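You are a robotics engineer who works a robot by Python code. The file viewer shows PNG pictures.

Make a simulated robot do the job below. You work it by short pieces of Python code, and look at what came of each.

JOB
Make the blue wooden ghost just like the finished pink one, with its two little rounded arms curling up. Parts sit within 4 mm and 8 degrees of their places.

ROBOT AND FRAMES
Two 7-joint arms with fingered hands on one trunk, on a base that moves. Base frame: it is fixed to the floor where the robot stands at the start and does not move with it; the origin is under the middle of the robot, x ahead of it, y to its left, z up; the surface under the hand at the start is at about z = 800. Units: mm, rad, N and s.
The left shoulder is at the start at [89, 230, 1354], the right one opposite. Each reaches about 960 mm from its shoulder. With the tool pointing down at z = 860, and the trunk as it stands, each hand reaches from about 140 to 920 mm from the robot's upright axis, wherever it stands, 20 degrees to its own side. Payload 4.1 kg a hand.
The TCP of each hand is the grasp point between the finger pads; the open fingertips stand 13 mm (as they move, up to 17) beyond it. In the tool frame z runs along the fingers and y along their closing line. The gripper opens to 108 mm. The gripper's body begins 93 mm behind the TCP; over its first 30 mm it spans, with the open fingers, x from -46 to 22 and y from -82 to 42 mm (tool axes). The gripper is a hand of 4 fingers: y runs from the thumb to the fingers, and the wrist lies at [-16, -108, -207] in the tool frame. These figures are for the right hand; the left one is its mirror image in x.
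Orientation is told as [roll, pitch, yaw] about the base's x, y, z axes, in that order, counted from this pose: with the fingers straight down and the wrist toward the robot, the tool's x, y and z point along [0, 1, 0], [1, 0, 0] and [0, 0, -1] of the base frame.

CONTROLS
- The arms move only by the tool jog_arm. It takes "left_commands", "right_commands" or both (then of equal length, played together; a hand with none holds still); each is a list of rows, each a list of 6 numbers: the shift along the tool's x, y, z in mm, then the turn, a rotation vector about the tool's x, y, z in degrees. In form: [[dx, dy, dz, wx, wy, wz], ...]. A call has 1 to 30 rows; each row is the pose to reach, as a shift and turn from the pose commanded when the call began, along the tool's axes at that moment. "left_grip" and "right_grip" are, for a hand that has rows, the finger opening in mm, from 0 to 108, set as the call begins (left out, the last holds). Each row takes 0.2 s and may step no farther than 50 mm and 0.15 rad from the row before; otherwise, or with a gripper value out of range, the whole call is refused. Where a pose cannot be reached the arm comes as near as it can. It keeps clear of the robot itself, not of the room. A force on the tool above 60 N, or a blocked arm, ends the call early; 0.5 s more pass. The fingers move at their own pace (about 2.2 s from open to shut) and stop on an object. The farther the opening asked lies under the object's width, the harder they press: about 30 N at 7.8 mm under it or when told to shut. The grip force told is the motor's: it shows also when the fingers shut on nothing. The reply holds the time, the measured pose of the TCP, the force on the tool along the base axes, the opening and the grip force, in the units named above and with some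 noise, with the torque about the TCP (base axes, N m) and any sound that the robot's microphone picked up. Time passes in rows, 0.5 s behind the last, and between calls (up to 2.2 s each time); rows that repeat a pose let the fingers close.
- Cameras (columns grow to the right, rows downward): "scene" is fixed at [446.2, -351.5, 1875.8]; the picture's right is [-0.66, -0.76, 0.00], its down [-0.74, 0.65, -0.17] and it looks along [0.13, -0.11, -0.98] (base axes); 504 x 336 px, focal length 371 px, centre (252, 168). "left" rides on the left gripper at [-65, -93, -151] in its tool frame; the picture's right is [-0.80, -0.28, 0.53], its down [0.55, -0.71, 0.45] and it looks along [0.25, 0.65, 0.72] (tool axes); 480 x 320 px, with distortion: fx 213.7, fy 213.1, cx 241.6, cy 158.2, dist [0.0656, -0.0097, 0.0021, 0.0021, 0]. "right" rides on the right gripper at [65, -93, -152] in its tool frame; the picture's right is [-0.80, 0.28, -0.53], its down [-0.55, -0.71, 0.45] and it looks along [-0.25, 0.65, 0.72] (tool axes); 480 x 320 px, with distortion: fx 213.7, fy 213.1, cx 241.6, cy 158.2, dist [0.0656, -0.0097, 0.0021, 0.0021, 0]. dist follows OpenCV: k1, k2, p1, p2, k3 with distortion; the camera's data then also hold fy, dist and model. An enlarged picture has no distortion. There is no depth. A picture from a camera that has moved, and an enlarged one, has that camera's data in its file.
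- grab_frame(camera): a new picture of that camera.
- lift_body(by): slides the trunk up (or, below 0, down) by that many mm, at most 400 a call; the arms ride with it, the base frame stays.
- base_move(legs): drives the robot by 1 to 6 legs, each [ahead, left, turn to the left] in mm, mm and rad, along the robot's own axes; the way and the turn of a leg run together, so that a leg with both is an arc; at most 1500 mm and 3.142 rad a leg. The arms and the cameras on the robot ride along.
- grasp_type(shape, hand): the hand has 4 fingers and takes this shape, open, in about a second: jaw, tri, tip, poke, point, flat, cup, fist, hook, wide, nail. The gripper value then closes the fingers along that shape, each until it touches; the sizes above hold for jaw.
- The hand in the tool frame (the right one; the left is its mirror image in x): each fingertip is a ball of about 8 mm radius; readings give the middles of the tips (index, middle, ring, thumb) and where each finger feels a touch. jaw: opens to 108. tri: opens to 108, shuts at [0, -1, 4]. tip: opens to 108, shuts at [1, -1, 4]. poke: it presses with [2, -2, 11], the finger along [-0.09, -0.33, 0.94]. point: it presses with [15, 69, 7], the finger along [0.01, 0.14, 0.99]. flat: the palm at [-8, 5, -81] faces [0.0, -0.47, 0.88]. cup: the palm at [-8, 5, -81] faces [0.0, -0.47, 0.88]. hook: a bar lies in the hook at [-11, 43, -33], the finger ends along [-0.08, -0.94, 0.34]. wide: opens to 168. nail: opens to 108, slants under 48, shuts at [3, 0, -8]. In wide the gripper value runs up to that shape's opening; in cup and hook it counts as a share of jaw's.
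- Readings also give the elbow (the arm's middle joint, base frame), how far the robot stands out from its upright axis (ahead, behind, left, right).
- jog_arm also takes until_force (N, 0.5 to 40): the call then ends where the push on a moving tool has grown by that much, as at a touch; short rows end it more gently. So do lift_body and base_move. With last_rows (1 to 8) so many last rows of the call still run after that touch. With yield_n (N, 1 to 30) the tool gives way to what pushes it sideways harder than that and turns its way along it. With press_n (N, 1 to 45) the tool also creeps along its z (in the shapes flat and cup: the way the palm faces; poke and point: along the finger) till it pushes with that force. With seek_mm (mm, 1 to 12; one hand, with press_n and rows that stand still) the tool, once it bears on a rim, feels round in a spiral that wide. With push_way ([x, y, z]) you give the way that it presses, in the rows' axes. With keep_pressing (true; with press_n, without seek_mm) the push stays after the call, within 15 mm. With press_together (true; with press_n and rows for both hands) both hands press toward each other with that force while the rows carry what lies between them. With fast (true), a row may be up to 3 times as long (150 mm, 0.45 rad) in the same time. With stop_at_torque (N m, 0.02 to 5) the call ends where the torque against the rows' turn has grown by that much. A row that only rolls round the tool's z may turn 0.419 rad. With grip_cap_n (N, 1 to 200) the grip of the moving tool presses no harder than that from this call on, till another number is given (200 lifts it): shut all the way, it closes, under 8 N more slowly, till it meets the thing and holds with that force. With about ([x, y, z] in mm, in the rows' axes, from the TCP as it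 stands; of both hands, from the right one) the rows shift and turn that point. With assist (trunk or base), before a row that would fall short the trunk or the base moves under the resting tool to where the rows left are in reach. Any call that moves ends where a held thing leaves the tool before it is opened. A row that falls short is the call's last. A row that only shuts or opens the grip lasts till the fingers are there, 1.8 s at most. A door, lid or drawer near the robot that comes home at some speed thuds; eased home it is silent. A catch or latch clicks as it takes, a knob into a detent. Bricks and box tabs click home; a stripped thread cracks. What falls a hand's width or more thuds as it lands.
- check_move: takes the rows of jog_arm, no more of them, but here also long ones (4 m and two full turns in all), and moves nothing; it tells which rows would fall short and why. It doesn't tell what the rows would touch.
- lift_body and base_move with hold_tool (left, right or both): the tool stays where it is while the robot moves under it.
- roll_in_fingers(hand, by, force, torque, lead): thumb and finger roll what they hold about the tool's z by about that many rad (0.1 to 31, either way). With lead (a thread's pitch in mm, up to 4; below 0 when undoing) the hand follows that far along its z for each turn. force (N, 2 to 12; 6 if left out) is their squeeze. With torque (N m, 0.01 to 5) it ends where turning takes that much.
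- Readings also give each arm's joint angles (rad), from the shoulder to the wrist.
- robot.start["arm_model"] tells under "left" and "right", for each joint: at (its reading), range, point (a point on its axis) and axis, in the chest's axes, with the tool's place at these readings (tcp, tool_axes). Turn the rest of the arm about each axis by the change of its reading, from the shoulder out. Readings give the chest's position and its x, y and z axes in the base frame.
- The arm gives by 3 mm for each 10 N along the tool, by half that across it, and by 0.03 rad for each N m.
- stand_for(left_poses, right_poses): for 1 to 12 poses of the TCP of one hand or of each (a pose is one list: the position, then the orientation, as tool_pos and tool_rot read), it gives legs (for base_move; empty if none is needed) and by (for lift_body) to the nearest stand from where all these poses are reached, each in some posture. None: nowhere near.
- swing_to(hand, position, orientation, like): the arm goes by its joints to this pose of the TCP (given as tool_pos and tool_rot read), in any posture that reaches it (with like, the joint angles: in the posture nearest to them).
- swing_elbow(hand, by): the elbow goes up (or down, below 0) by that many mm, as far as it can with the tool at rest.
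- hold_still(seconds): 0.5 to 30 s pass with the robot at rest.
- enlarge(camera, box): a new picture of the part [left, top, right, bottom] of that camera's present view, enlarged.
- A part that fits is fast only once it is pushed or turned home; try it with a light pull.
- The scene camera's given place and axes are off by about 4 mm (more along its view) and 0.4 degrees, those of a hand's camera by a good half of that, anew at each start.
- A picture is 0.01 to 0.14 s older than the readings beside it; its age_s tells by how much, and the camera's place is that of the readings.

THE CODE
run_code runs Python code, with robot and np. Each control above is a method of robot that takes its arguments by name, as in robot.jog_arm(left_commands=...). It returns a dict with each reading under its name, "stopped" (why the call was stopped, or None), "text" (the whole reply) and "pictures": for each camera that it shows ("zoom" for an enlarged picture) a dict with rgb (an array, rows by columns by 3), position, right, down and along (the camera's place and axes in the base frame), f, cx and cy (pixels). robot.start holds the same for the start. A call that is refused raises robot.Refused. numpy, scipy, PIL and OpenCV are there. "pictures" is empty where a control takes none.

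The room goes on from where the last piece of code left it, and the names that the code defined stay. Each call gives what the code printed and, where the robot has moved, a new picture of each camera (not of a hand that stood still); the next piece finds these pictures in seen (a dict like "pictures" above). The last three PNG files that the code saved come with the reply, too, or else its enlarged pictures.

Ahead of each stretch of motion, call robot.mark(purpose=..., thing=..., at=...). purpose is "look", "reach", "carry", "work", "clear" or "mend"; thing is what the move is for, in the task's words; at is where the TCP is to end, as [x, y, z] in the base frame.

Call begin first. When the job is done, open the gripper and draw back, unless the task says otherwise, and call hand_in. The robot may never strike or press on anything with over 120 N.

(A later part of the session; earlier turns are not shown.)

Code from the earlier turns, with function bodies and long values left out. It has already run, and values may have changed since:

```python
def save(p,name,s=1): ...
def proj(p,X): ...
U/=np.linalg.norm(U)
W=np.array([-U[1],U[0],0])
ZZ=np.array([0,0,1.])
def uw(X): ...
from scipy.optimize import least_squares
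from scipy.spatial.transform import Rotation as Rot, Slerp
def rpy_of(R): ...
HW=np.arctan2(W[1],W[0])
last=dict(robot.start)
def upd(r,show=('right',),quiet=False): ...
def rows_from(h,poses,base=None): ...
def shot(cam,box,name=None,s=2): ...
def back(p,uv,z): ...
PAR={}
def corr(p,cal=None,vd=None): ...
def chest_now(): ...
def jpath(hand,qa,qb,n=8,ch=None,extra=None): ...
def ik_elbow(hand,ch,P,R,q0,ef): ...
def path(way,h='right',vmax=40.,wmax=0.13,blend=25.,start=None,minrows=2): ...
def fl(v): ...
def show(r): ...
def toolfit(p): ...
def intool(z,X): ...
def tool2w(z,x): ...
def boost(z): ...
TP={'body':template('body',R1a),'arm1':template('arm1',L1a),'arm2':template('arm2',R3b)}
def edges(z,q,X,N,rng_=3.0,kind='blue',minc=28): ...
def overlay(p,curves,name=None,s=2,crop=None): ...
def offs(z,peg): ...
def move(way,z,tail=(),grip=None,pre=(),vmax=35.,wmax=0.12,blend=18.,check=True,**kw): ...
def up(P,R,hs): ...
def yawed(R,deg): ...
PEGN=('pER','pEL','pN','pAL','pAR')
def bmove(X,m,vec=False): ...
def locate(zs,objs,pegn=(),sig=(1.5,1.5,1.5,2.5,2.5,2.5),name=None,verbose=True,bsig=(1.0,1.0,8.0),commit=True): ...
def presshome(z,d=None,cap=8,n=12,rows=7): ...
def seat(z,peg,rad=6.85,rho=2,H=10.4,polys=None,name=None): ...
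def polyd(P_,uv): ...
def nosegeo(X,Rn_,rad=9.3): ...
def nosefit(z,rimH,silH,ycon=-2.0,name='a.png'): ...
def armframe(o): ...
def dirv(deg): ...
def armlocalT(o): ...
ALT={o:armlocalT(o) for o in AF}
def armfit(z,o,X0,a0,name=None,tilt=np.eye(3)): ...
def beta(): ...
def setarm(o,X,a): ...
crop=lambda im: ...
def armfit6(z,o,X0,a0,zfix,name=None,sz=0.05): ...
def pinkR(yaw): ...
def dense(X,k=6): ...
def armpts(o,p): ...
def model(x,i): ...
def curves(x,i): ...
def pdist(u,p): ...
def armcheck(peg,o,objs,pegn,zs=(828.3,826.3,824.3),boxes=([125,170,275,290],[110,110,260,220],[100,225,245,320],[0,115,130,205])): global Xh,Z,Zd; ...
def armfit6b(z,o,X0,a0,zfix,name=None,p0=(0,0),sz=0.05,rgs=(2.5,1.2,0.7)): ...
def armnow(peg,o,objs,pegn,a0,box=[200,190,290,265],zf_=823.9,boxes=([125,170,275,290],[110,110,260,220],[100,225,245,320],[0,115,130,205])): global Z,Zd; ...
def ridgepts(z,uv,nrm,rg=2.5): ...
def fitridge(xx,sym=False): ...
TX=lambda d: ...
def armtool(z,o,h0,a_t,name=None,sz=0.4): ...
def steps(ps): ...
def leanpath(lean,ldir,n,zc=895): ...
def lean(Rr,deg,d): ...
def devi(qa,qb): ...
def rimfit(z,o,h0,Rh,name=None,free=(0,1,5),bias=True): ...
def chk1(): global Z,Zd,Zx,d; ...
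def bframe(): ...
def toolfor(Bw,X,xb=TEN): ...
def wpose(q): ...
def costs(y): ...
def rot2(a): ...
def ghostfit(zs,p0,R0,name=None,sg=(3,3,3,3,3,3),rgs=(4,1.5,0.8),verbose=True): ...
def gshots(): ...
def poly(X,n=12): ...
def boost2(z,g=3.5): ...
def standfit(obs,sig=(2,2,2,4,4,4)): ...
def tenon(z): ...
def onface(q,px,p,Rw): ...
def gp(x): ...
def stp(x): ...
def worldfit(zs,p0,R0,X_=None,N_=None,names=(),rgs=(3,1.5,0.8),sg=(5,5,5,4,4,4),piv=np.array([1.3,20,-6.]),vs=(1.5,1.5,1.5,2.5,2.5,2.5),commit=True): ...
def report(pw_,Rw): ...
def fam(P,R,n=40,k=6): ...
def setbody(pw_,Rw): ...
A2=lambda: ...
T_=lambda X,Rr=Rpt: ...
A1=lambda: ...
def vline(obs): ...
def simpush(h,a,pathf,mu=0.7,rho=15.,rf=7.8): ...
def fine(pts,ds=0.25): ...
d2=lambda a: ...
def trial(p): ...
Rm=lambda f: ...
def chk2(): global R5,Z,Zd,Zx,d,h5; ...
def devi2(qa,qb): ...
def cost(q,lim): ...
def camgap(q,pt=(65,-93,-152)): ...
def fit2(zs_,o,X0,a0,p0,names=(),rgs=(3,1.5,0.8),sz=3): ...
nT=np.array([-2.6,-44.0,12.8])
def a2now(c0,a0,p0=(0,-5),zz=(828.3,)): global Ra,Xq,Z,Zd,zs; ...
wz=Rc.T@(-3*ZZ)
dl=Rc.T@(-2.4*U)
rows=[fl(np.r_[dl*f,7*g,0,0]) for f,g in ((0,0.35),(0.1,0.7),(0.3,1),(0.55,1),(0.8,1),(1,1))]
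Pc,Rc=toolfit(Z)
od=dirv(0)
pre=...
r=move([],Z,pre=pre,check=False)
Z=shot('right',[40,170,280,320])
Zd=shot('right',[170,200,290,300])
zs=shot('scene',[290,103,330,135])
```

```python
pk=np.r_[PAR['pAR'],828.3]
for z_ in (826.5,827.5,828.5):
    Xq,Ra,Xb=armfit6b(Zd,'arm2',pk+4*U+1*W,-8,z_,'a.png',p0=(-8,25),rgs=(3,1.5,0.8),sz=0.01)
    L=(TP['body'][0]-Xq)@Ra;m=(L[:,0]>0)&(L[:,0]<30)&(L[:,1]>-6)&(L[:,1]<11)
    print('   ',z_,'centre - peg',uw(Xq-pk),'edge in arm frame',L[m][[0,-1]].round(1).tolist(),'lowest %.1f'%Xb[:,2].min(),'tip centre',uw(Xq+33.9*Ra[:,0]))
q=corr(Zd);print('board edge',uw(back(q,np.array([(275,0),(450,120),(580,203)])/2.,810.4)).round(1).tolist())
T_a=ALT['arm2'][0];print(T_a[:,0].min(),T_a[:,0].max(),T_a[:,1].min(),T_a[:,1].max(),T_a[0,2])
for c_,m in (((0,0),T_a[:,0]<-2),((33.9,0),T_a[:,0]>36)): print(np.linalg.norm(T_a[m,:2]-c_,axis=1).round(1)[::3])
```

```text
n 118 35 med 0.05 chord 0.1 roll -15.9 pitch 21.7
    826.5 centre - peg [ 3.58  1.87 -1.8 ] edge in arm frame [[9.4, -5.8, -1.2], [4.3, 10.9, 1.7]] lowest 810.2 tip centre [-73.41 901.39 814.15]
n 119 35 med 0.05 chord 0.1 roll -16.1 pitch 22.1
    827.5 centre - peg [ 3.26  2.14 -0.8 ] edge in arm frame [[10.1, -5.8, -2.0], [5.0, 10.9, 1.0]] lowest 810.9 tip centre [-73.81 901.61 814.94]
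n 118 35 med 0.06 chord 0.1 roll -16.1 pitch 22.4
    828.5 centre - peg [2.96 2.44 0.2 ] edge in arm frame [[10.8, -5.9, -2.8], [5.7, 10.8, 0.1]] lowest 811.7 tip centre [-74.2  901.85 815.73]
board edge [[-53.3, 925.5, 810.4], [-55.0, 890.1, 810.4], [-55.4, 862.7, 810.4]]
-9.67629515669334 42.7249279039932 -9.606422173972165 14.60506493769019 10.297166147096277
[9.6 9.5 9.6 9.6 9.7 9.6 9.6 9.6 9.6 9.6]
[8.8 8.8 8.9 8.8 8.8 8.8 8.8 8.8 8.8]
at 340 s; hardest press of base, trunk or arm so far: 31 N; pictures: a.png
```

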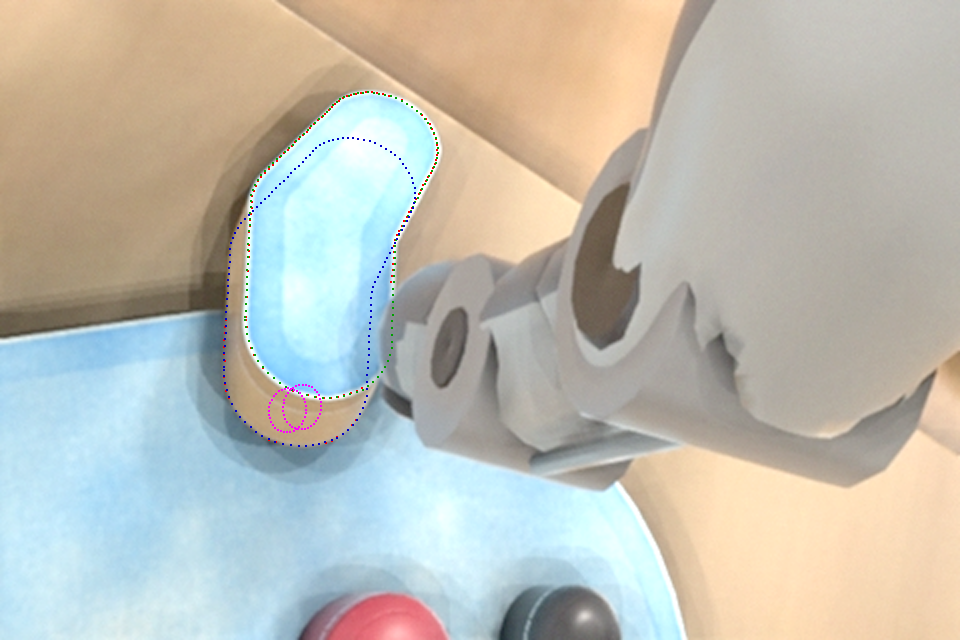

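```python
Xq,Ra,Xb=armfit6b(Zd,'arm2',pk+3.5*U+2*W,0,826.9,None,p0=(-16,22),rgs=(1.5,0.8),sz=0.01)
XT,RT_=Xq.copy(),Ra.copy()
def atz(x,y,zw): h=(zw-(XT+RT_@[x,y,0])[2])/RT_[2,2];return np.array([x,y,h])
At=np.array([atz(49.1,9.6,818.3),atz(49.1,-9.6,820.0),[-21.9,0,10.6]]);print(At.round(1))
Tt=np.array([[10.1,35.6,4.0],[-9.8,35.0,4.9],[-3.8,-35.8,3.0]]);Ww=At@RT_.T+XT;print(uw(Ww).round(1))
Rg2=Rot.align_vectors(Ww-Ww.mean(0),Tt-Tt.mean(0))[0].as_matrix();Gg2=Ww.mean(0)-Rg2@Tt.mean(0)
print(uw(Gg2),np.degrees(rpy_of(Rg2)-[0,0,HW]))
h2=Rg2.T@(XT-Gg2);hR2=Rg2.T@RT_;print('hole in tool',h2)
at=beta()-24.4;Rt=np.array([dirv(at),dirv(at+90),ZZ]).T@hR2.T;G=np.r_[PAR['pAR'],823.56]-Rt@(h2+[0,-3,0]);print(uw(G),np.degrees(rpy_of(Rt)-[0,0,HW]))
print({n:uw(np.r_[PAR[n],0])[:2] for n in PEGN})
Pc,Rc=toolfit(Z);hov=Gg2-Rg2[:,2]*15
ps=path([(hov+[0,0,8],Rg2),(hov,Rg2)],'right',12,0.09,4,start=(Pc,Rc))
for p_,r_ in ps: print(uw(p_+r_@[-2,-42,13]).round(1),uw(p_+r_@[0,38,12.5]).round(1))
print(robot.check_move(right_commands=rows_from('right',ps+[(Gg2,Rg2),(G+[0,0,15],Rt),(G,Rt)],(Pc,Rc)))['text'])
ch=chest_now();qn=np.array(last['right_joint angles'])
for p_,r_ in ((Gg2,Rg2),(G,Rt)):
    q_,e=ik_elbow('right',ch,p_,r_,qn,lambda el,q:(q-qn)*1.0);jpath('right',q_,q_,1,ch,extra=[[25,60,-60],[25,60,-120],[-51,30,-60]]);print(q_.round(2))
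```

```text
n 119 35 med 0.05 chord 0.1 roll -16.0 pitch 21.8
[[ 49.1   9.6  13.5]
 [ 49.1  -9.6   9.6]
 [-21.9   0.   10.6]]
[[ -55.   913.6  818.3]
 [ -55.4  894.1  820. ]
 [-121.5  907.1  844.4]]
[-86.83 907.66 834.9 ] [ -8.92  19.21 -95.76]
hole in tool [ -4.14 -14.07  14.19]
[-93.05 894.62 838.65] [   8.85   -1.45 -119.56]
{'pER': array([-119.24,  854.69]), 'pEL': array([-147.18,  855.62]), 'pN': array([-132.25,  879.09]), 'pAL': array([-156.39,  903.04]), 'pAR': array([-108.51,  901.21])}
[-107.2  902.8  852.4] [-27.3 906.3 850.5]
[-111.   904.   853.6] [-31.3 906.  847. ]
[-115.8  905.6  855.2] [-36.8 905.6 842.5]
[-120.3  907.4  856.8] [-42.5 905.1 838.2]
[-124.5  909.3  858.3] [-48.4 904.5 833.9]
[-125.7  909.9  853.8] [-50.3 904.4 827.6]
[-125.7  909.9  850.9] [-50.3 904.4 824.7]
every row is in reach
right fingertips at the last pose, as now bent (base frame): [[548.0, -698.0, 835.0], [547.0, -679.0, 832.0], [592.0, -648.0, 892.0], [624.0, -678.0, 832.0]]
0.00 tcp [-87. 908. 835.] elb [ 137.  893. 1275.] wr [-119.  927. 1066.] cam [-120.  999.  998.] z [-0.34 -0.12 -0.93] [ -9. 934. 867.] [ 11. 941. 923.] [-41. 862. 888.]
1.00 tcp [-87. 908. 835.] elb [ 137.  893. 1275.] wr [-119.  927. 1066.] cam [-120.  999.  998.] z [-0.34 -0.12 -0.93] [ -9. 934. 867.] [ 11. 941. 923.] [-41. 862. 888.]
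[ 1.42  1.07 -2.01  1.43 -1.23  1.18 -0.28]
0.00 tcp [-93. 895. 839.] elb [  36.  872. 1253.] wr [-215.  909. 1038.] cam [-157.  978.  996.] z [ 0.1   0.12 -0.99] [-35. 879. 903.] [-41. 872. 963.] [-98. 829. 891.]
1.00 tcp [-93. 895. 839.] elb [  36.  872. 1253.] wr [-215.  909. 1038.] cam [-157.  978.  996.] z [ 0.1   0.12 -0.99] [-35. 879. 903.] [-41. 872. 963.] [-98. 829. 891.]
[ 1.46  0.79 -2.11  1.2  -1.09  1.5   0.27]
at 340 s; hardest press of base, trunk or arm so far: 31 N; pictures: scene
```

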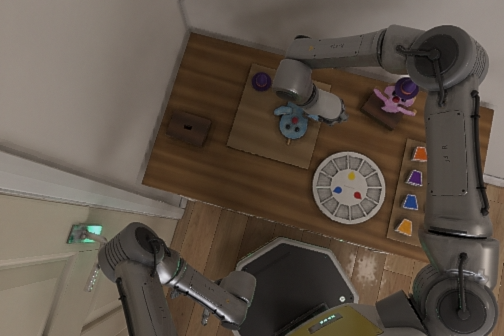

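```python
hov=Gg2-Rg2[:,2]*11
ps=path([(hov+[0,0,7],Rg2),(hov,Rg2)],'right',12,0.09,4,start=(Pc,Rc))
robot.mark(purpose='mend',thing='right arm of the ghost: take it by its ends',at=fl(Gg2))
r=move([],Z,pre=ps,grip=56,check=False)
Z=shot('right',[60,180,300,320]);locate([Z],['body'],sig=(2.5,2.5,2.5,5,5,5),name='b.png')
Zd=shot('right',[170,150,300,270]);Xq,Ra,Xb=armfit6b(Zd,'arm2',XT,0,826.9,'a.png',p0=(-16,22),rgs=(3,1.5,0.8),sz=0.01)
print(uw(Xq-XT),'hole in tool',intool(Zd,Xq),'wanted',h2+[0,0,11],'tip in tool',intool(Zd,Xq+33.9*Ra[:,0]))
```

```text
t 341.6 stopped: None
  right uwz [-82.74 910.33 845.3 ] rp [-9.   19.08] psi -96.0 F [0.06 0.08 0.6 ] M [-0.01 -0.02  0.03] w 55.5 gf 0.0
   q [ 1.44  1.1  -2.    1.46 -1.23  1.2  -0.27] elb [ 146.  895. 1279.]
  extra {"right joints allow a turn about the tool's z of": [5.934, -4.538], 'hardest press of base, trunk or arm so far': '31 N', 'stops so far': 2}
   cam-tool uwz [-82.8  910.06 845.21] rp [-9.04 19.13] psi -95.80 tips [10.0, 35.1, 3.4] [-3.5, -35.9, 3.1]
locate: n {'body': 275} rms mm 0.10 d [ 0.02  1.85 -1.32  6.58  3.19  3.8 ] bias -0.23 body moved [0.27 0.05] mrad 0.3
n 119 26 med 0.05 chord -0.1 roll -15.7 pitch 21.1
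[ 0.23 -0.16  0.  ] hole in tool [ -4.93 -13.24  26.03] wanted [ -4.14 -14.07  25.19] tip in tool [-3.27 20.6  27.07]
at 342 s; hardest press of base, trunk or arm so far: 31 N; pictures: scene, right, b.png, a.png
```

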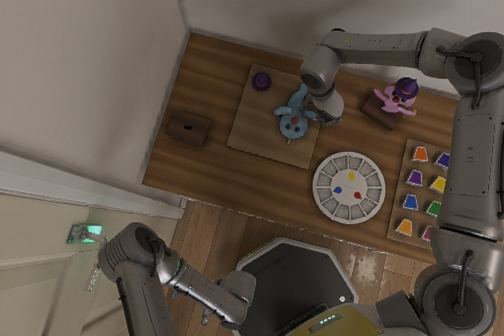

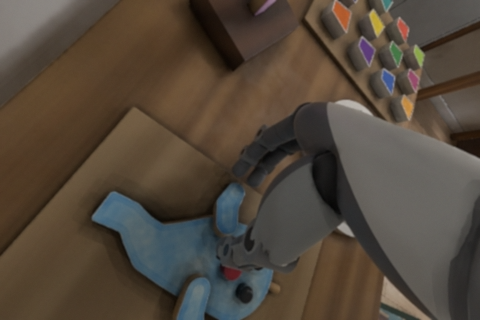

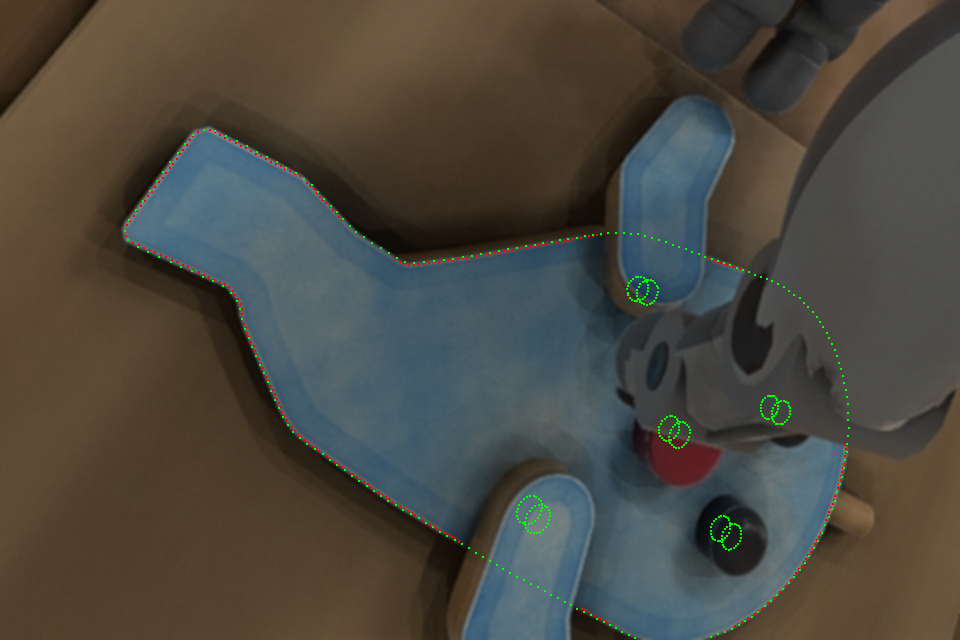

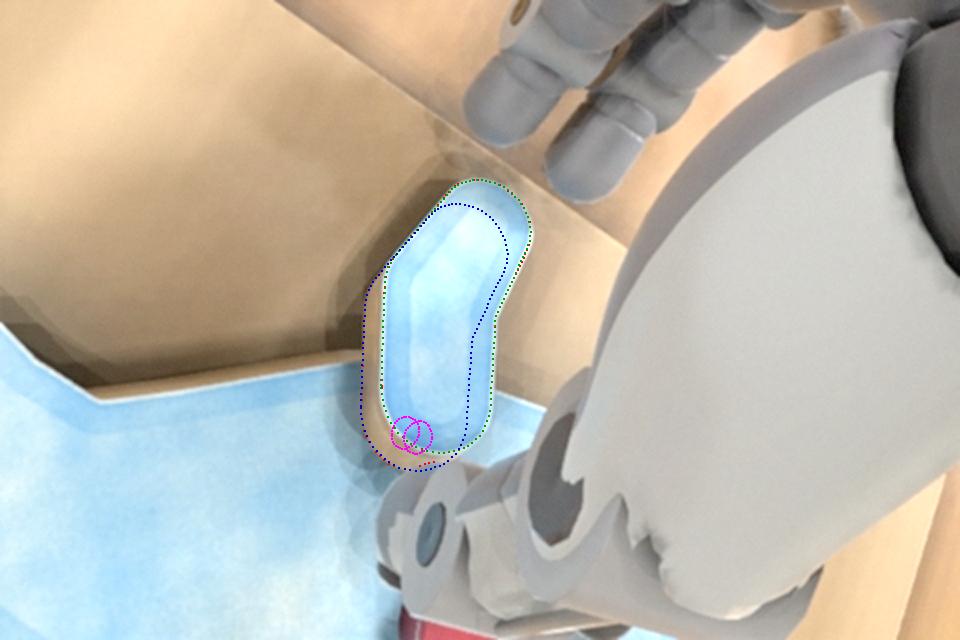

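```python
Pc,Rc=toolfit(Z);Gg3=Xq-Rc@(h2+[0.3,-0.2,0]);zt=Rc[:,2]
pre=[(Gg3-zt*k,Rc) for k in (10,7.5,5,3.2,2,1.2,0.5)]+[(Gg3-[0,0,k],Rc) for k in (0.2,0.9,1.6,2.3,3)]
r=move([],Z,pre=pre,check=False,until_force=1.8)
Z=shot('right',[60,180,300,320]);locate([Z],['body'],sig=(2.5,2.5,2.5,5,5,5))
Zd=shot('right',[170,150,300,270]);Xq,Ra,Xb=armfit6b(Zd,'arm2',XT,0,826.9,'a.png',p0=(-16,22),rgs=(3,1.5,0.8),sz=0.01)
print(uw(Xq-XT),'hole in tool',intool(Zd,Xq),'wanted',h2,'tip in tool',intool(Zd,Xq+33.9*Ra[:,0]))
print(((tool2w(Zd,np.array(r['right_fingertips']))-Xq)@Ra).round(1),uw(tool2w(Zd,np.array(r['right_fingertips']))).round(1))
```

```text
t 343.5 stopped: stopped in row 7 (right hand): the force on the tool changed by as much as was asked; the commanded pose now lies on the row's line, as far along as the tool got
  right uwz [-85.75 907.91 834.9 ] rp [-9.   19.08] psi -96.0 F [ 0.58 -0.4  -0.1 ] M [-0.03 -0.01  0.01] w 55.0 gf 0.1
   q [ 1.42  1.08 -2.    1.45 -1.24  1.18 -0.26] elb [ 140.  893. 1274.]
  extra {'right_touch': [[14.2, 36.7, 12.8], None, None, None], "right joints allow a turn about the tool's z of": [5.934, -4.712], 'hardest press of base, trunk or arm so far': '31 N', 'stops so far': 2, 'stopped in row 7 (right hand)': "the force on the tool changed by as much as was asked; the commanded pose now lies on the row's line, as far along as the tool got"}
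   cam-tool uwz [-86.34 907.39 834.03] rp [-9.05 19.14] psi -95.72 tips [8.6, 34.4, 4.1] [-3.5, -35.9, 3.1]
locate: n {'body': 270} rms mm 0.10 d [ 0.65  1.32 -1.69  6.81  3.26  4.06] bias -0.23 body moved [0.2  0.09] mrad 1.1
n 104 24 med 0.05 chord 0.1 roll -15.5 pitch 21.0
[ 0.4  -0.02  0.  ] hole in tool [ -3.48 -13.95  14.83] wanted [ -4.14 -14.07  14.19] tip in tool [-1.78 19.89 15.83]
[[ 48.6   7.8  13.4]
 [ 47.8  -9.8  11.1]
 [  2.4 -34.3  71.3]
 [-22.3  -0.5  11.1]] [[ -54.9  911.9  819.7]
 [ -55.7  894.3  822.5]
 [ -75.4  888.7  899. ]
 [-121.5  906.6  844.9]]
at 344 s; hardest press of base, trunk or arm so far: 31 N; pictures: scene, right, a.png
```

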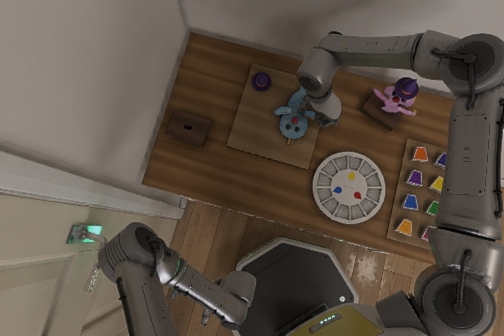

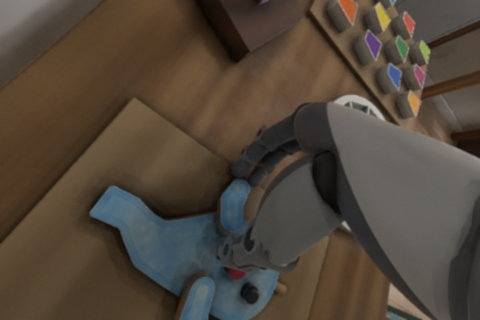

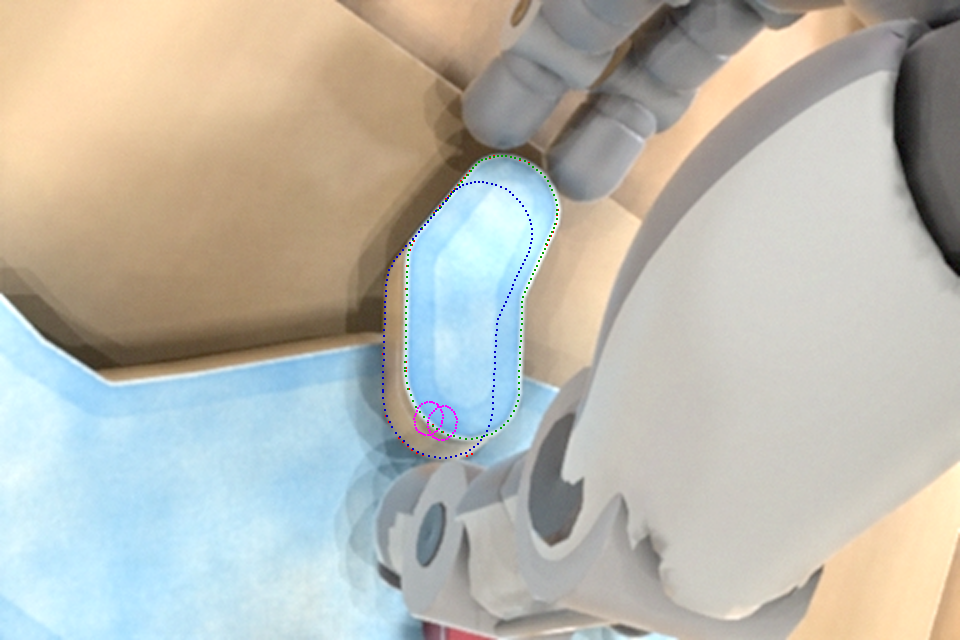

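```python
rows=[[0,0,0.4,0.4,1.3,0],[0,0,0.7,0.7,2.5,0]]+[[0,0.3,0.7,0.7,2.5,0]]*4
r=upd(robot.jog_arm(right_commands=rows,about=[10,35,12],right_grip=0,grip_cap_n=2.5));show(r)
Z=shot('right',[60,180,300,320]);locate([Z],['body'],sig=(2.5,2.5,2.5,5,5,5))
Zd=shot('right',[180,165,290,255])
for z_ in (827,828.5):
    Xq,Ra,Xb=armfit6b(Zd,'arm2',XT-1.5*U,0,z_,'a.png',p0=(-16,21),rgs=(3,1.5,0.8),sz=0.01)
    print(uw(Xq-XT),'hole in tool',intool(Zd,Xq),'tip in tool',intool(Zd,Xq+33.9*Ra[:,0]))
    print(((tool2w(Zd,np.array(r['right_fingertips']))-Xq)@Ra).round(1)[[0,1,3]].tolist())
```

```text
t 344.8 stopped: None
  right uwz [-86.75 907.87 833.4 ] rp [-6.65 20.  ] psi -96.2 F [-0.49  0.34  1.5 ] M [0.01 0.   0.01] w 45.6 gf 2.6
   q [ 1.43  1.08 -2.01  1.48 -1.27  1.15 -0.2 ] elb [ 143.  894. 1278.]
  extra {'left_mean force': [0.23, 0.12, -0.24], 'right_mean force': [-0.19, 0.34, 0.52], 'right_touch': [[7.2, 26.0, 6.3], [-4.9, 24.6, 4.5], None, [-1.2, -24.5, 4.2]], "right joints allow a turn about the tool's z of": [5.411, -1.92], 'hardest press of base, trunk or arm so far': '31 N', 'stops so far': 2}
   cam-tool uwz [-87.74 905.84 834.85] rp [-6.65 19.87] psi -96.08 tips [10.1, 30.3, 3.7] [-2.7, -31.9, 3.0]
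locate: n {'body': 267} rms mm 0.10 d [-0.73 -0.16 -0.32  7.85  2.12  1.69] bias -0.24 body moved [ 0.04 -0.12] mrad -1.0
n 89 19 med 0.06 chord -0.8 roll -16.8 pitch 22.2
[-1.13  1.16  0.1 ] hole in tool [ -3.07 -15.58  14.28] tip in tool [-2.01 18.28 15.63]
[[45.8, 8.9, 14.5], [44.5, -9.6, 10.1], [-16.7, -1.3, 10.6]]
n 88 19 med 0.03 chord -0.9 roll -17.0 pitch 23.0
[-1.38  1.78  1.6 ] hole in tool [ -2.62 -16.37  12.91] tip in tool [-1.66 17.47 14.73]
[[46.4, 8.7, 13.8], [45.2, -9.8, 9.3], [-16.0, -1.5, 8.9]]
at 345 s; hardest press of base, trunk or arm so far: 31 N; pictures: scene, right, a.png
```

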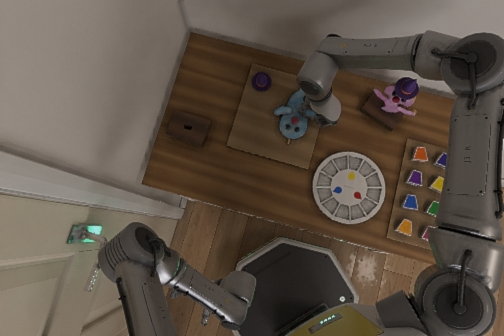

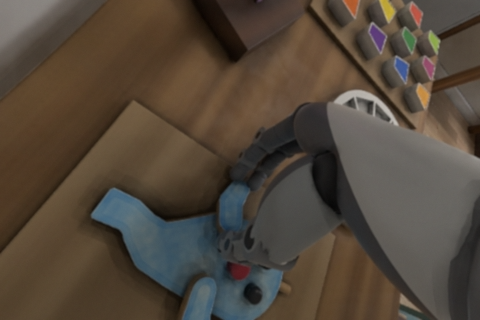

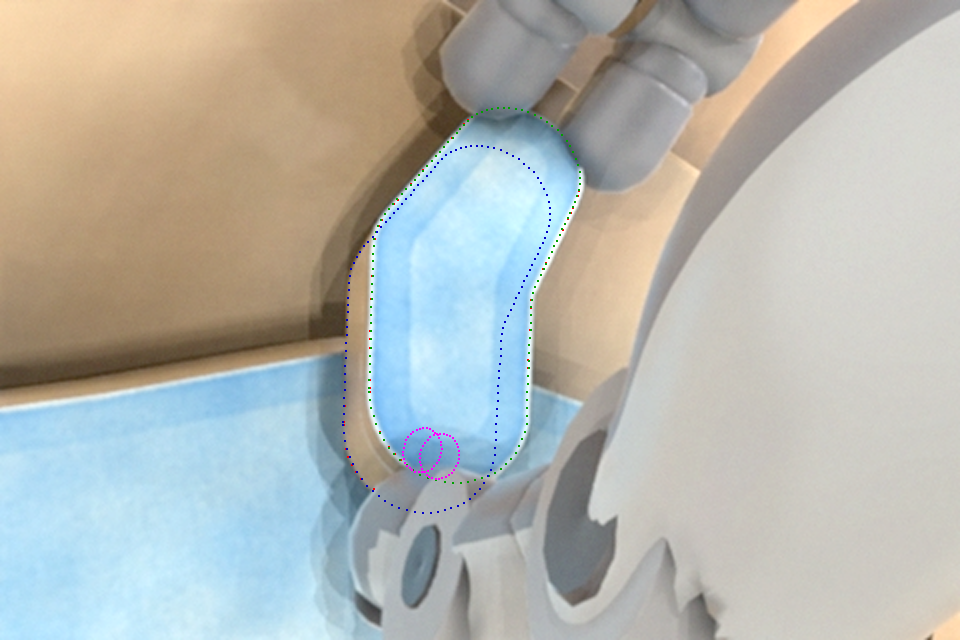

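```python
Xq,Ra,Xb=armfit6b(Zd,'arm2',XT-1.3*U+1.3*W,-0.8,827.3,None,p0=(-16.8,22.3),rgs=(1.5,0.8),sz=0.01)
Pc,Rc=toolfit(Z);held=intool(Zd,Xq);heldR=Rc.T@Ra;print(held)
at=beta()-24.4;Rt=np.array([dirv(at),dirv(at+90),ZZ]).T@heldR.T;G=np.r_[PAR['pAR'],823.56]-Rt@held
sl=Slerp([0,1],Rot.from_matrix([Rc,Rt]));X1=np.r_[PAR['pAR'],823.56+9.5]
pre=[]
for a,f in ((0.15,0.02),(0.4,0.06),(0.7,0.14),(0.9,0.26),(1,0.41),(1,0.57),(1,0.73),(1,0.87),(1,0.96),(1,1)):
    R_=sl(f).as_matrix();X_=Xq+(X1-Xq)*np.array([f,f,a]);pre.append((X_-R_@held,R_))
robot.mark(purpose='mend',thing='right arm of the ghost onto its peg',at=fl(G))
r=move([],Z,pre=pre)
Z=shot('right',[60,150,300,320]);locate([Z],['body'],sig=(2.5,2.5,2.5,5,5,5),name='b.png')
Zd=shot('right',[180,165,290,255]);h5,R5=rimfit(Zd,'arm2',held,heldR,'a.png',free=(0,1,3,4,5))
```

```text
n 88 19 med 0.05 chord -0.8 roll -16.9 pitch 22.4
[ -2.97 -15.73  14.  ]
t 347.3 stopped: None
  right uwz [-94.78 894.09 846.5 ] rp [11.52 -1.49] psi -119.0 F [ 1.02  1.12 -0.1 ] M [-0.06  0.03 -0.03] w 39.4 gf 1.8
   q [ 1.49  0.79 -2.11  1.24 -1.13  1.52  0.33] elb [  35.  871. 1261.]
  extra {'right_touch': [[7.1, 30.0, 12.5], None, None, [-0.2, -20.6, 4.1]], "right joints allow a turn about the tool's z of": [2.443, -3.84], 'hardest press of base, trunk or arm so far': '31 N', 'stops so far': 2}
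   cam-tool uwz [-94.53 894.57 848.1 ] rp [11.52 -1.7 ] psi -118.75 tips [10.7, 27.6, 4.8] [-2.8, -28.7, 2.8]
locate: n {'body': 287} rms mm 0.10 d [ 1.46 -1.06  0.05  2.36 -2.6   1.99] bias -0.22 body moved [-0.1   0.18] mrad -1.8
rim n 63 med px 0.20 held [ -1.78 -14.71  14.  ] rot [ 3.61 -1.93  8.34] bias -0.41
at 347 s; hardest press of base, trunk or arm so far: 31 N; pictures: scene, right, b.png, a.png
```

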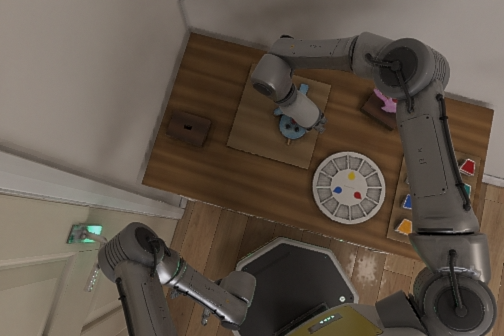

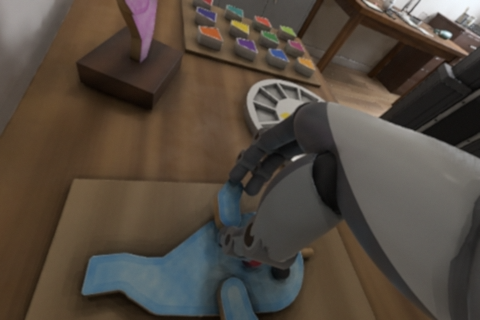

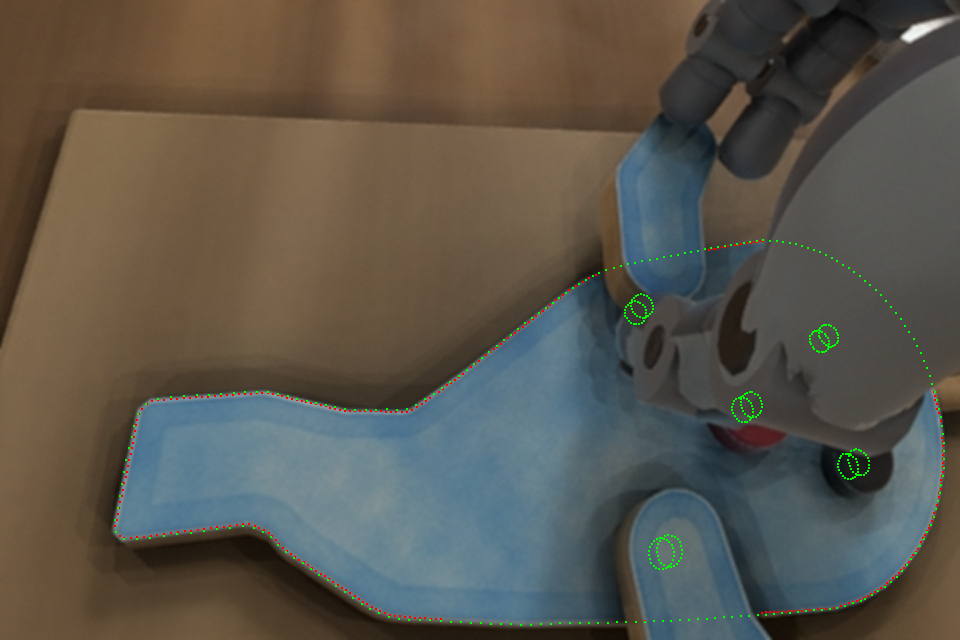

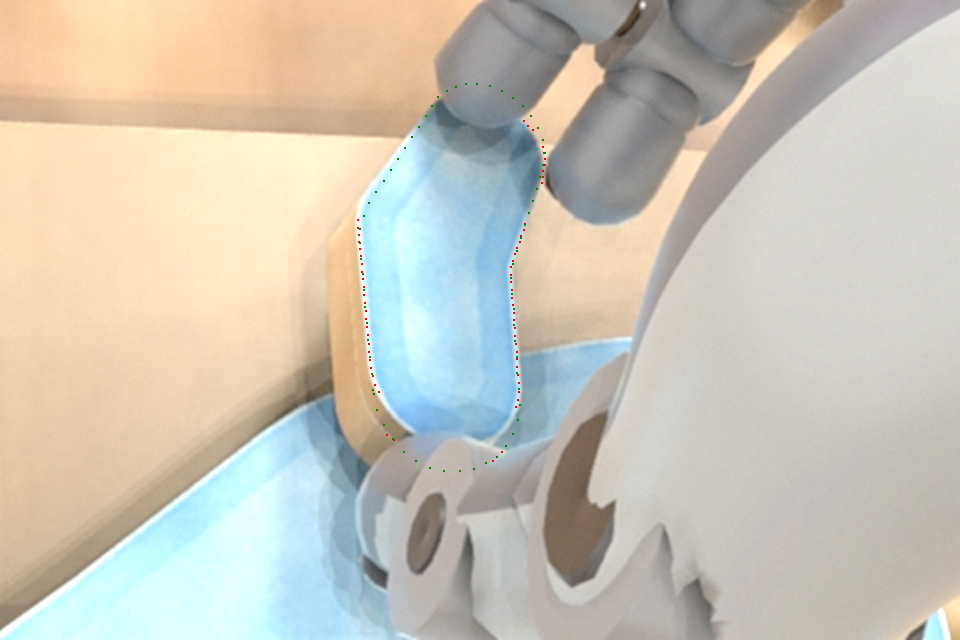

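```python
def heldfit(z,o,h0,Rh,cons,name=None,rgs=(8,4,2.5)):
    """rim ridge + visible bottom edge, with touch points cons=[(tool point, arm point, sigma)]"""
    q=corr(z);P,R=toolfit(z);x=np.zeros(7);T,N0=ALT[o];B=T*[1,1,0]
    def tf(x): return h0+x[:3],Rh@Rot.from_rotvec(np.radians(x[3:6])).as_matrix()
    def geo(x,S): h,Ra=tf(x);return ((S+N0*x[6])@Ra.T+h)@R.T+P
    zz=dict(rgb=np.repeat(np.asarray(z['rgb']).min(2)[...,None],3,2))
    def nrm2(u): t=np.roll(u,-1,0)-np.roll(u,1,0);t/=np.linalg.norm(t,axis=1)[:,None];return np.c_[t[:,1],-t[:,0]]
    for rg in rgs:
        u=proj(q,geo(x,T));nr=nrm2(u);p,ok=ridgepts(zz,u,nr,rg)
        Xb=geo(x,B);Nw=N0@tf(x)[1].T@R.T;vis=np.where(((q['position']-Xb)*Nw).sum(1)>15)[0]
        uvb,ib=edges(z,q,Xb[vis],-Nw[vis],min(rg*0.4,2),minc=12);ib=vis[ib];nb=nrm2(proj(q,Xb))[ib]
        def f(x):
            h,Ra=tf(x)
            return np.concatenate([((p-proj(q,geo(x,T)))*nr).sum(1)[ok]/0.5,((uvb-proj(q,geo(x,B))[ib])*nb).sum(1)/1.0,[(x[6]+0.1)/0.15]]+[[((np.array(t)-h)@Ra-a)[2]/s] for t,a,s in cons]+[x[:6]/[5,5,5,10,10,10]])
        s=least_squares(f,x,loss='cauchy');x=s.x
    h,Ra=tf(x);Rw=R@Ra
    print('n',ok.sum(),len(ib),'med %.2f'%(np.median(abs(s.fun))*.5),'held',h.round(1),'rot',x[3:6].round(1),'bias %.2f'%x[6],'world chord %.1f pitch %.1f roll %.1f'%(np.degrees(np.arctan2(Rw[:,0]@W,Rw[:,0]@U)),-np.degrees(np.arcsin(Rw[2,0])),np.degrees(np.arcsin(Rw[2,1]))))
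    print('   touches in arm frame',[((np.array(t)-h)@Ra).round(1).tolist() for t,a,s_ in cons])
    if name: overlay(boost(z),[(p[ok],(255,0,0)),(uvb,(255,0,0)),(proj(q,geo(x,T))[::2],(0,140,0)),(proj(q,geo(x,B))[::2],(0,0,220))],name,2)
    return h,Ra
cons=[([7.1,30,12.5],[42.7,0,10.0],0.3),([-0.6,-21.3,4.1],[-9.6,0,9.8],0.3)]
Rg_=heldR@Rot.from_rotvec(np.radians([0,8,8])).as_matrix()
h5,R5=heldfit(Zd,'arm2',np.array([-1.8,-14.3,15.5]),Rg_,cons,'a.png')
print('hole - peg top',uw(tool2w(Z,h5)-np.r_[PAR['pAR'],828.3]))
zs=shot('scene',[290,103,330,135]);save(boost2(zs,1.6),'b.png',2)
```

```text
n 100 11 med 0.12 held [ -0.9 -13.4  14.8] rot [ 4.5 -1.9 -3.1] bias 0.07 world chord -21.7 pitch 6.5 roll 4.5
   touches in arm frame [[42.9, 2.8, 10.0], [-9.6, -0.1, 9.3]]
hole - peg top [4.4  0.49 5.81]
at 347 s; hardest press of base, trunk or arm so far: 31 N; pictures: a.png, b.png
```

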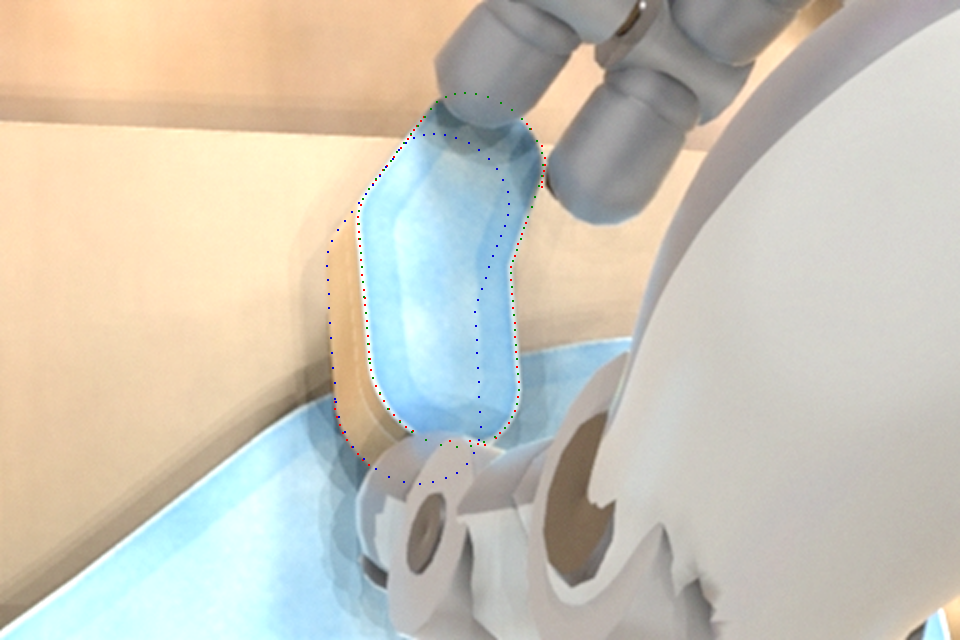

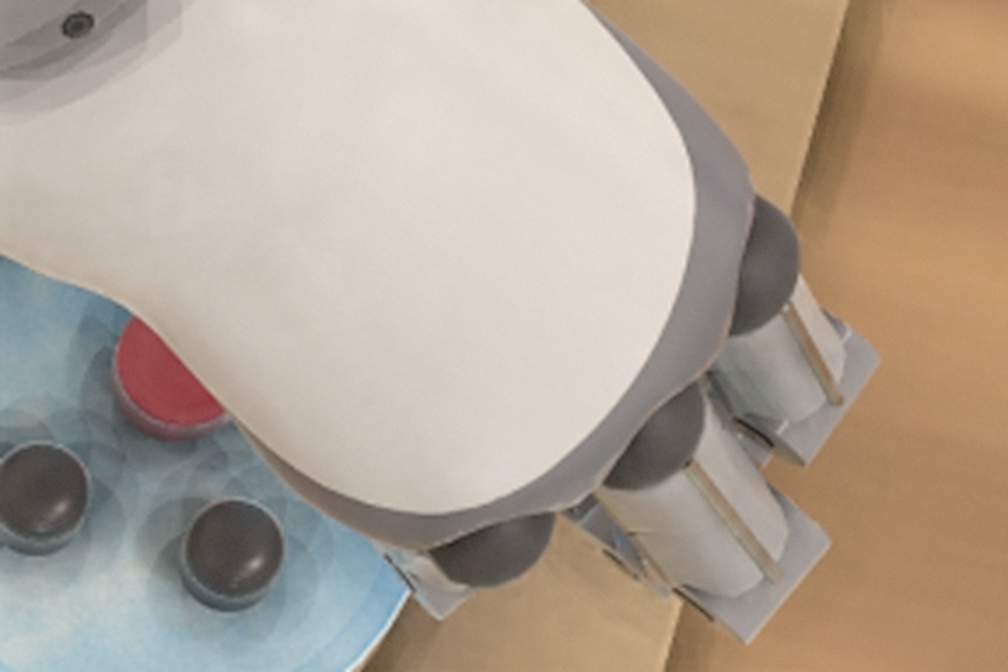

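```python
held,heldR=h5,R5
def gofor(Z,hs,ramp=(),pitch=0.0,**kw):
    global Rt,G
    at=beta()-24.4;Rw=np.array([dirv(at),dirv(at+90),ZZ]).T@Rot.from_euler('y',pitch,degrees=True).as_matrix();Rt=Rw@heldR.T;X1=np.r_[PAR['pAR'],823.56];G=X1-Rt@held
    Pc,Rc=toolfit(Z);X0=Pc+Rc@held;sl=Slerp([0,1],Rot.from_matrix([Rc,Rt]));pre=[]
    for i,h in enumerate(hs):
        f=ramp[i] if i<len(ramp) else 1;R_=sl(f).as_matrix();X_=X0+(X1-X0)*f;X_[2]=823.56+h;pre.append((X_-R_@held,R_))
    return move([],Z,pre=pre,check=False,**kw)
def chk3(name='a.png'):
    global Z,Zd,held,heldR
    Z=shot('right',[60,150,300,320]);locate([Z],['body'],sig=(2.5,2.5,2.5,5,5,5))
    Zd=shot('right',[180,165,290,255]);held,heldR=heldfit(Zd,'arm2',held,heldR,cons,name,rgs=(5,3,2.5))
    print('hole - peg top',uw(tool2w(Z,held)-np.r_[PAR['pAR'],828.3]),'target chord %.1f'%(beta()-24.4))
r=gofor(Z,[10.3,9.8,9,8.2,7.8],ramp=(0.15,0.45,0.75,0.95,1));chk3()
```

```text
t 348.7 stopped: None
  right uwz [-99.6 894.5 844.9] rp [ 7.91 -8.54] psi -123.0 F [-0.32  0.59  0.  ] M [ 0.01 -0.01  0.01] w 39.4 gf 3.0
   q [ 1.43  0.73 -2.09  1.05 -1.02  1.67  0.22] elb [  24.  865. 1234.]
  extra {'right_touch': [[6.6, 30.0, 12.7], None, None, [0.7, -21.0, 3.6]], "right joints allow a turn about the tool's z of": [2.618, -3.316], 'hardest press of base, trunk or arm so far': '31 N', 'stops so far': 2}
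   cam-tool uwz [-100.65  894.61  846.32] rp [ 7.8  -8.62] psi -123.08 tips [10.7, 27.6, 4.8] [-2.8, -28.7, 2.8]
locate: n {'body': 319} rms mm 0.09 d [ 0.94 -2.16  0.84  1.42 -2.27  2.19] bias -0.19 body moved [-0.24  0.18] mrad -0.3
n 100 15 med 0.18 held [ -0.8 -13.3  14.8] rot [ 0.1 -0.  -0.1] bias 0.10 world chord -26.7 pitch 0.1 roll 0.1
   touches in arm frame [[42.9, 2.8, 10.0], [-9.6, -0.2, 9.3]]
hole - peg top [ 1.42 -0.6   2.5 ] target chord -26.6
at 349 s; hardest press of base, trunk or arm so far: 31 N; pictures: scene, right, a.png
```

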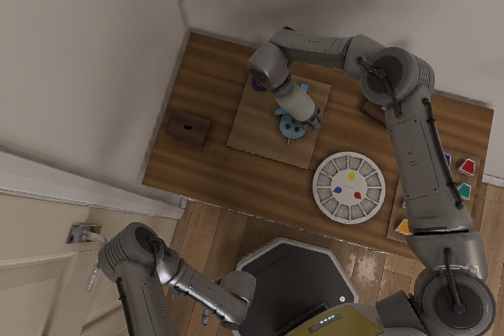

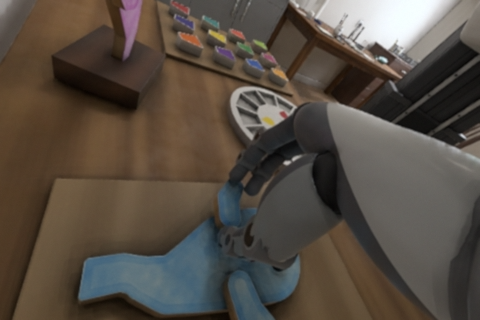

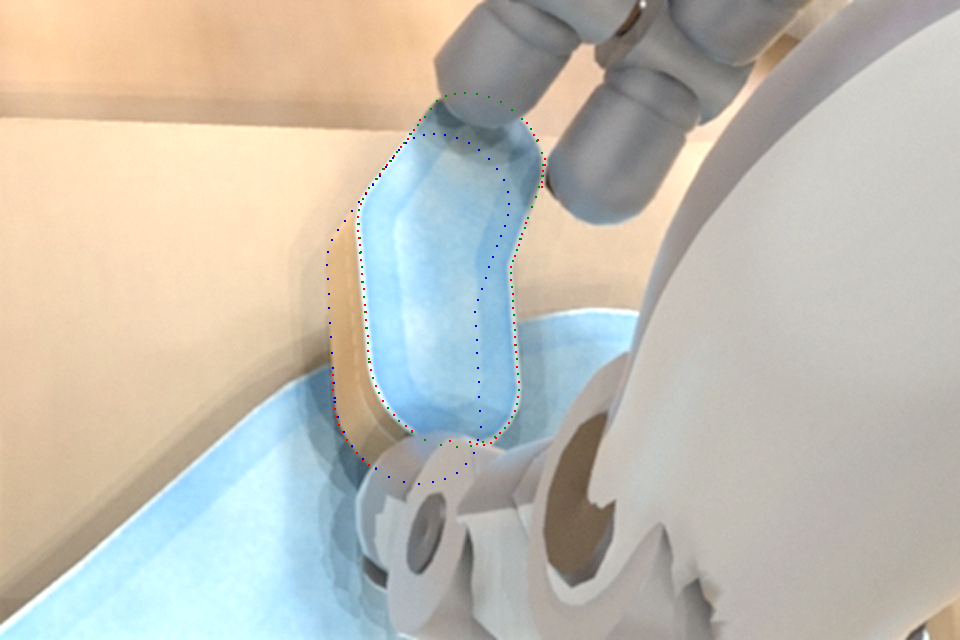

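```python
h_before=held.copy()
r=gofor(Z,[7.0,6.4,5.6,4.9,4.2,3.5,2.8],ramp=(0.6,1),until_force=1.5);chk3()
```

```text
t 350.2 stopped: None
  right uwz [-100.03  895.28  841.1 ] rp [ 7.91 -8.54] psi -123.0 F [-0.35  0.73  0.4 ] M [ 0.03 -0.03  0.03] w 39.3 gf 2.6
   q [ 1.42  0.73 -2.09  1.04 -1.02  1.66  0.22] elb [  23.  867. 1232.]
  extra {'right_touch': [[7.4, 30.3, 12.9], None, None, [0.3, -21.0, 5.0]], "right joints allow a turn about the tool's z of": [2.618, -3.491], 'hardest press of base, trunk or arm so far': '31 N', 'stops so far': 2}
   cam-tool uwz [-99.74 894.54 841.85] rp [ 7.84 -8.55] psi -123.00 tips [10.3, 28.5, 3.7] [-2.8, -28.7, 2.8]
locate: n {'body': 319} rms mm 0.10 d [ 1.04 -1.18 -0.75  2.15 -1.78  3.01] bias -0.20 body moved [-0.03  0.06] mrad -0.7
n 101 16 med 0.19 held [ -1.1 -13.3  14.8] rot [-1.1 -0.1  0.1] bias 0.09 world chord -26.6 pitch 0.1 roll -0.9
   touches in arm frame [[42.9, 2.8, 9.9], [-9.6, -0.1, 9.3]]
hole - peg top [ 0.69 -0.29 -1.36] target chord -26.6
at 350 s; hardest press of base, trunk or arm so far: 31 N; pictures: scene, right, a.png
```

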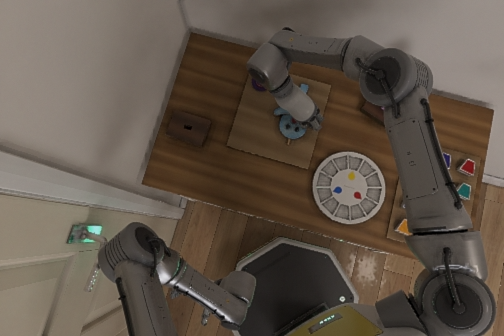

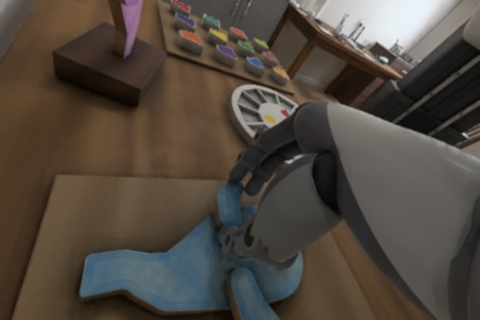

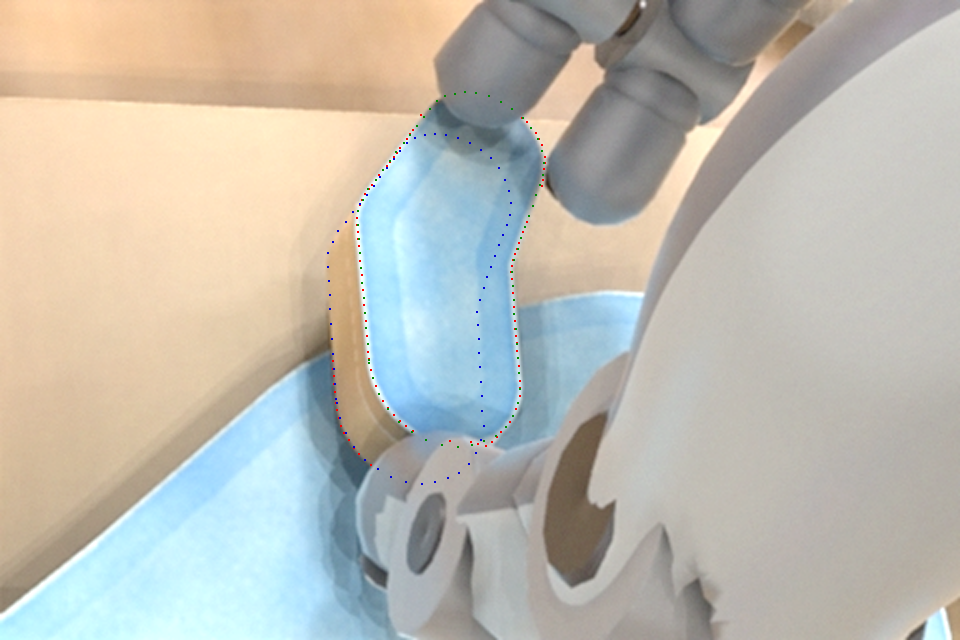

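```python
Pc,Rc=toolfit(Z);dl=-0.6*U+0.1*W
r=move([],Z,pre=[(Pc+dl*f-[0,0,k],Rc) for f,k in ((0.7,0),(1,0.2),(1,0.8),(1,1.4),(1,2.0),(1,2.6))],check=False,until_force=1.5);chk3()
```

```text
t 351.9 stopped: None
  right uwz [-103.43  896.53  839.1 ] rp [ 7.91 -8.54] psi -123.0 F [-0.03  0.14 -0.5 ] M [-0.02  0.02 -0.04] w 39.8 gf 2.5
   q [ 1.42  0.72 -2.09  1.02 -1.02  1.67  0.21] elb [  17.  862. 1227.]
  extra {'right_touch': [[7.9, 30.3, 12.8], None, None, [0.1, -19.9, 2.8]], "right joints allow a turn about the tool's z of": [2.618, -3.491], 'hardest press of base, trunk or arm so far': '31 N', 'stops so far': 2}
   cam-tool uwz [-102.83  895.7   838.  ] rp [ 7.82 -8.57] psi -122.92 tips [10.5, 28.8, 3.8] [-2.3, -26.8, 3.0]
locate: n {'body': 316} rms mm 0.11 d [ 1.25 -4.2   1.06  0.98 -0.08  5.46] bias -0.20 body moved [-0.28  0.23] mrad 11.9
n 108 17 med 0.16 held [ -0.3 -13.3  11.8] rot [-6.5  3.5 -1.6] bias 0.06 world chord -28.6 pitch 3.4 roll -7.5
   touches in arm frame [[42.8, 2.7, 9.9], [-9.5, -1.4, 5.6]]
hole - peg top [ 0.97 -0.18 -1.44] target chord -26.0
at 352 s; hardest press of base, trunk or arm so far: 31 N; pictures: scene, right, a.png
```

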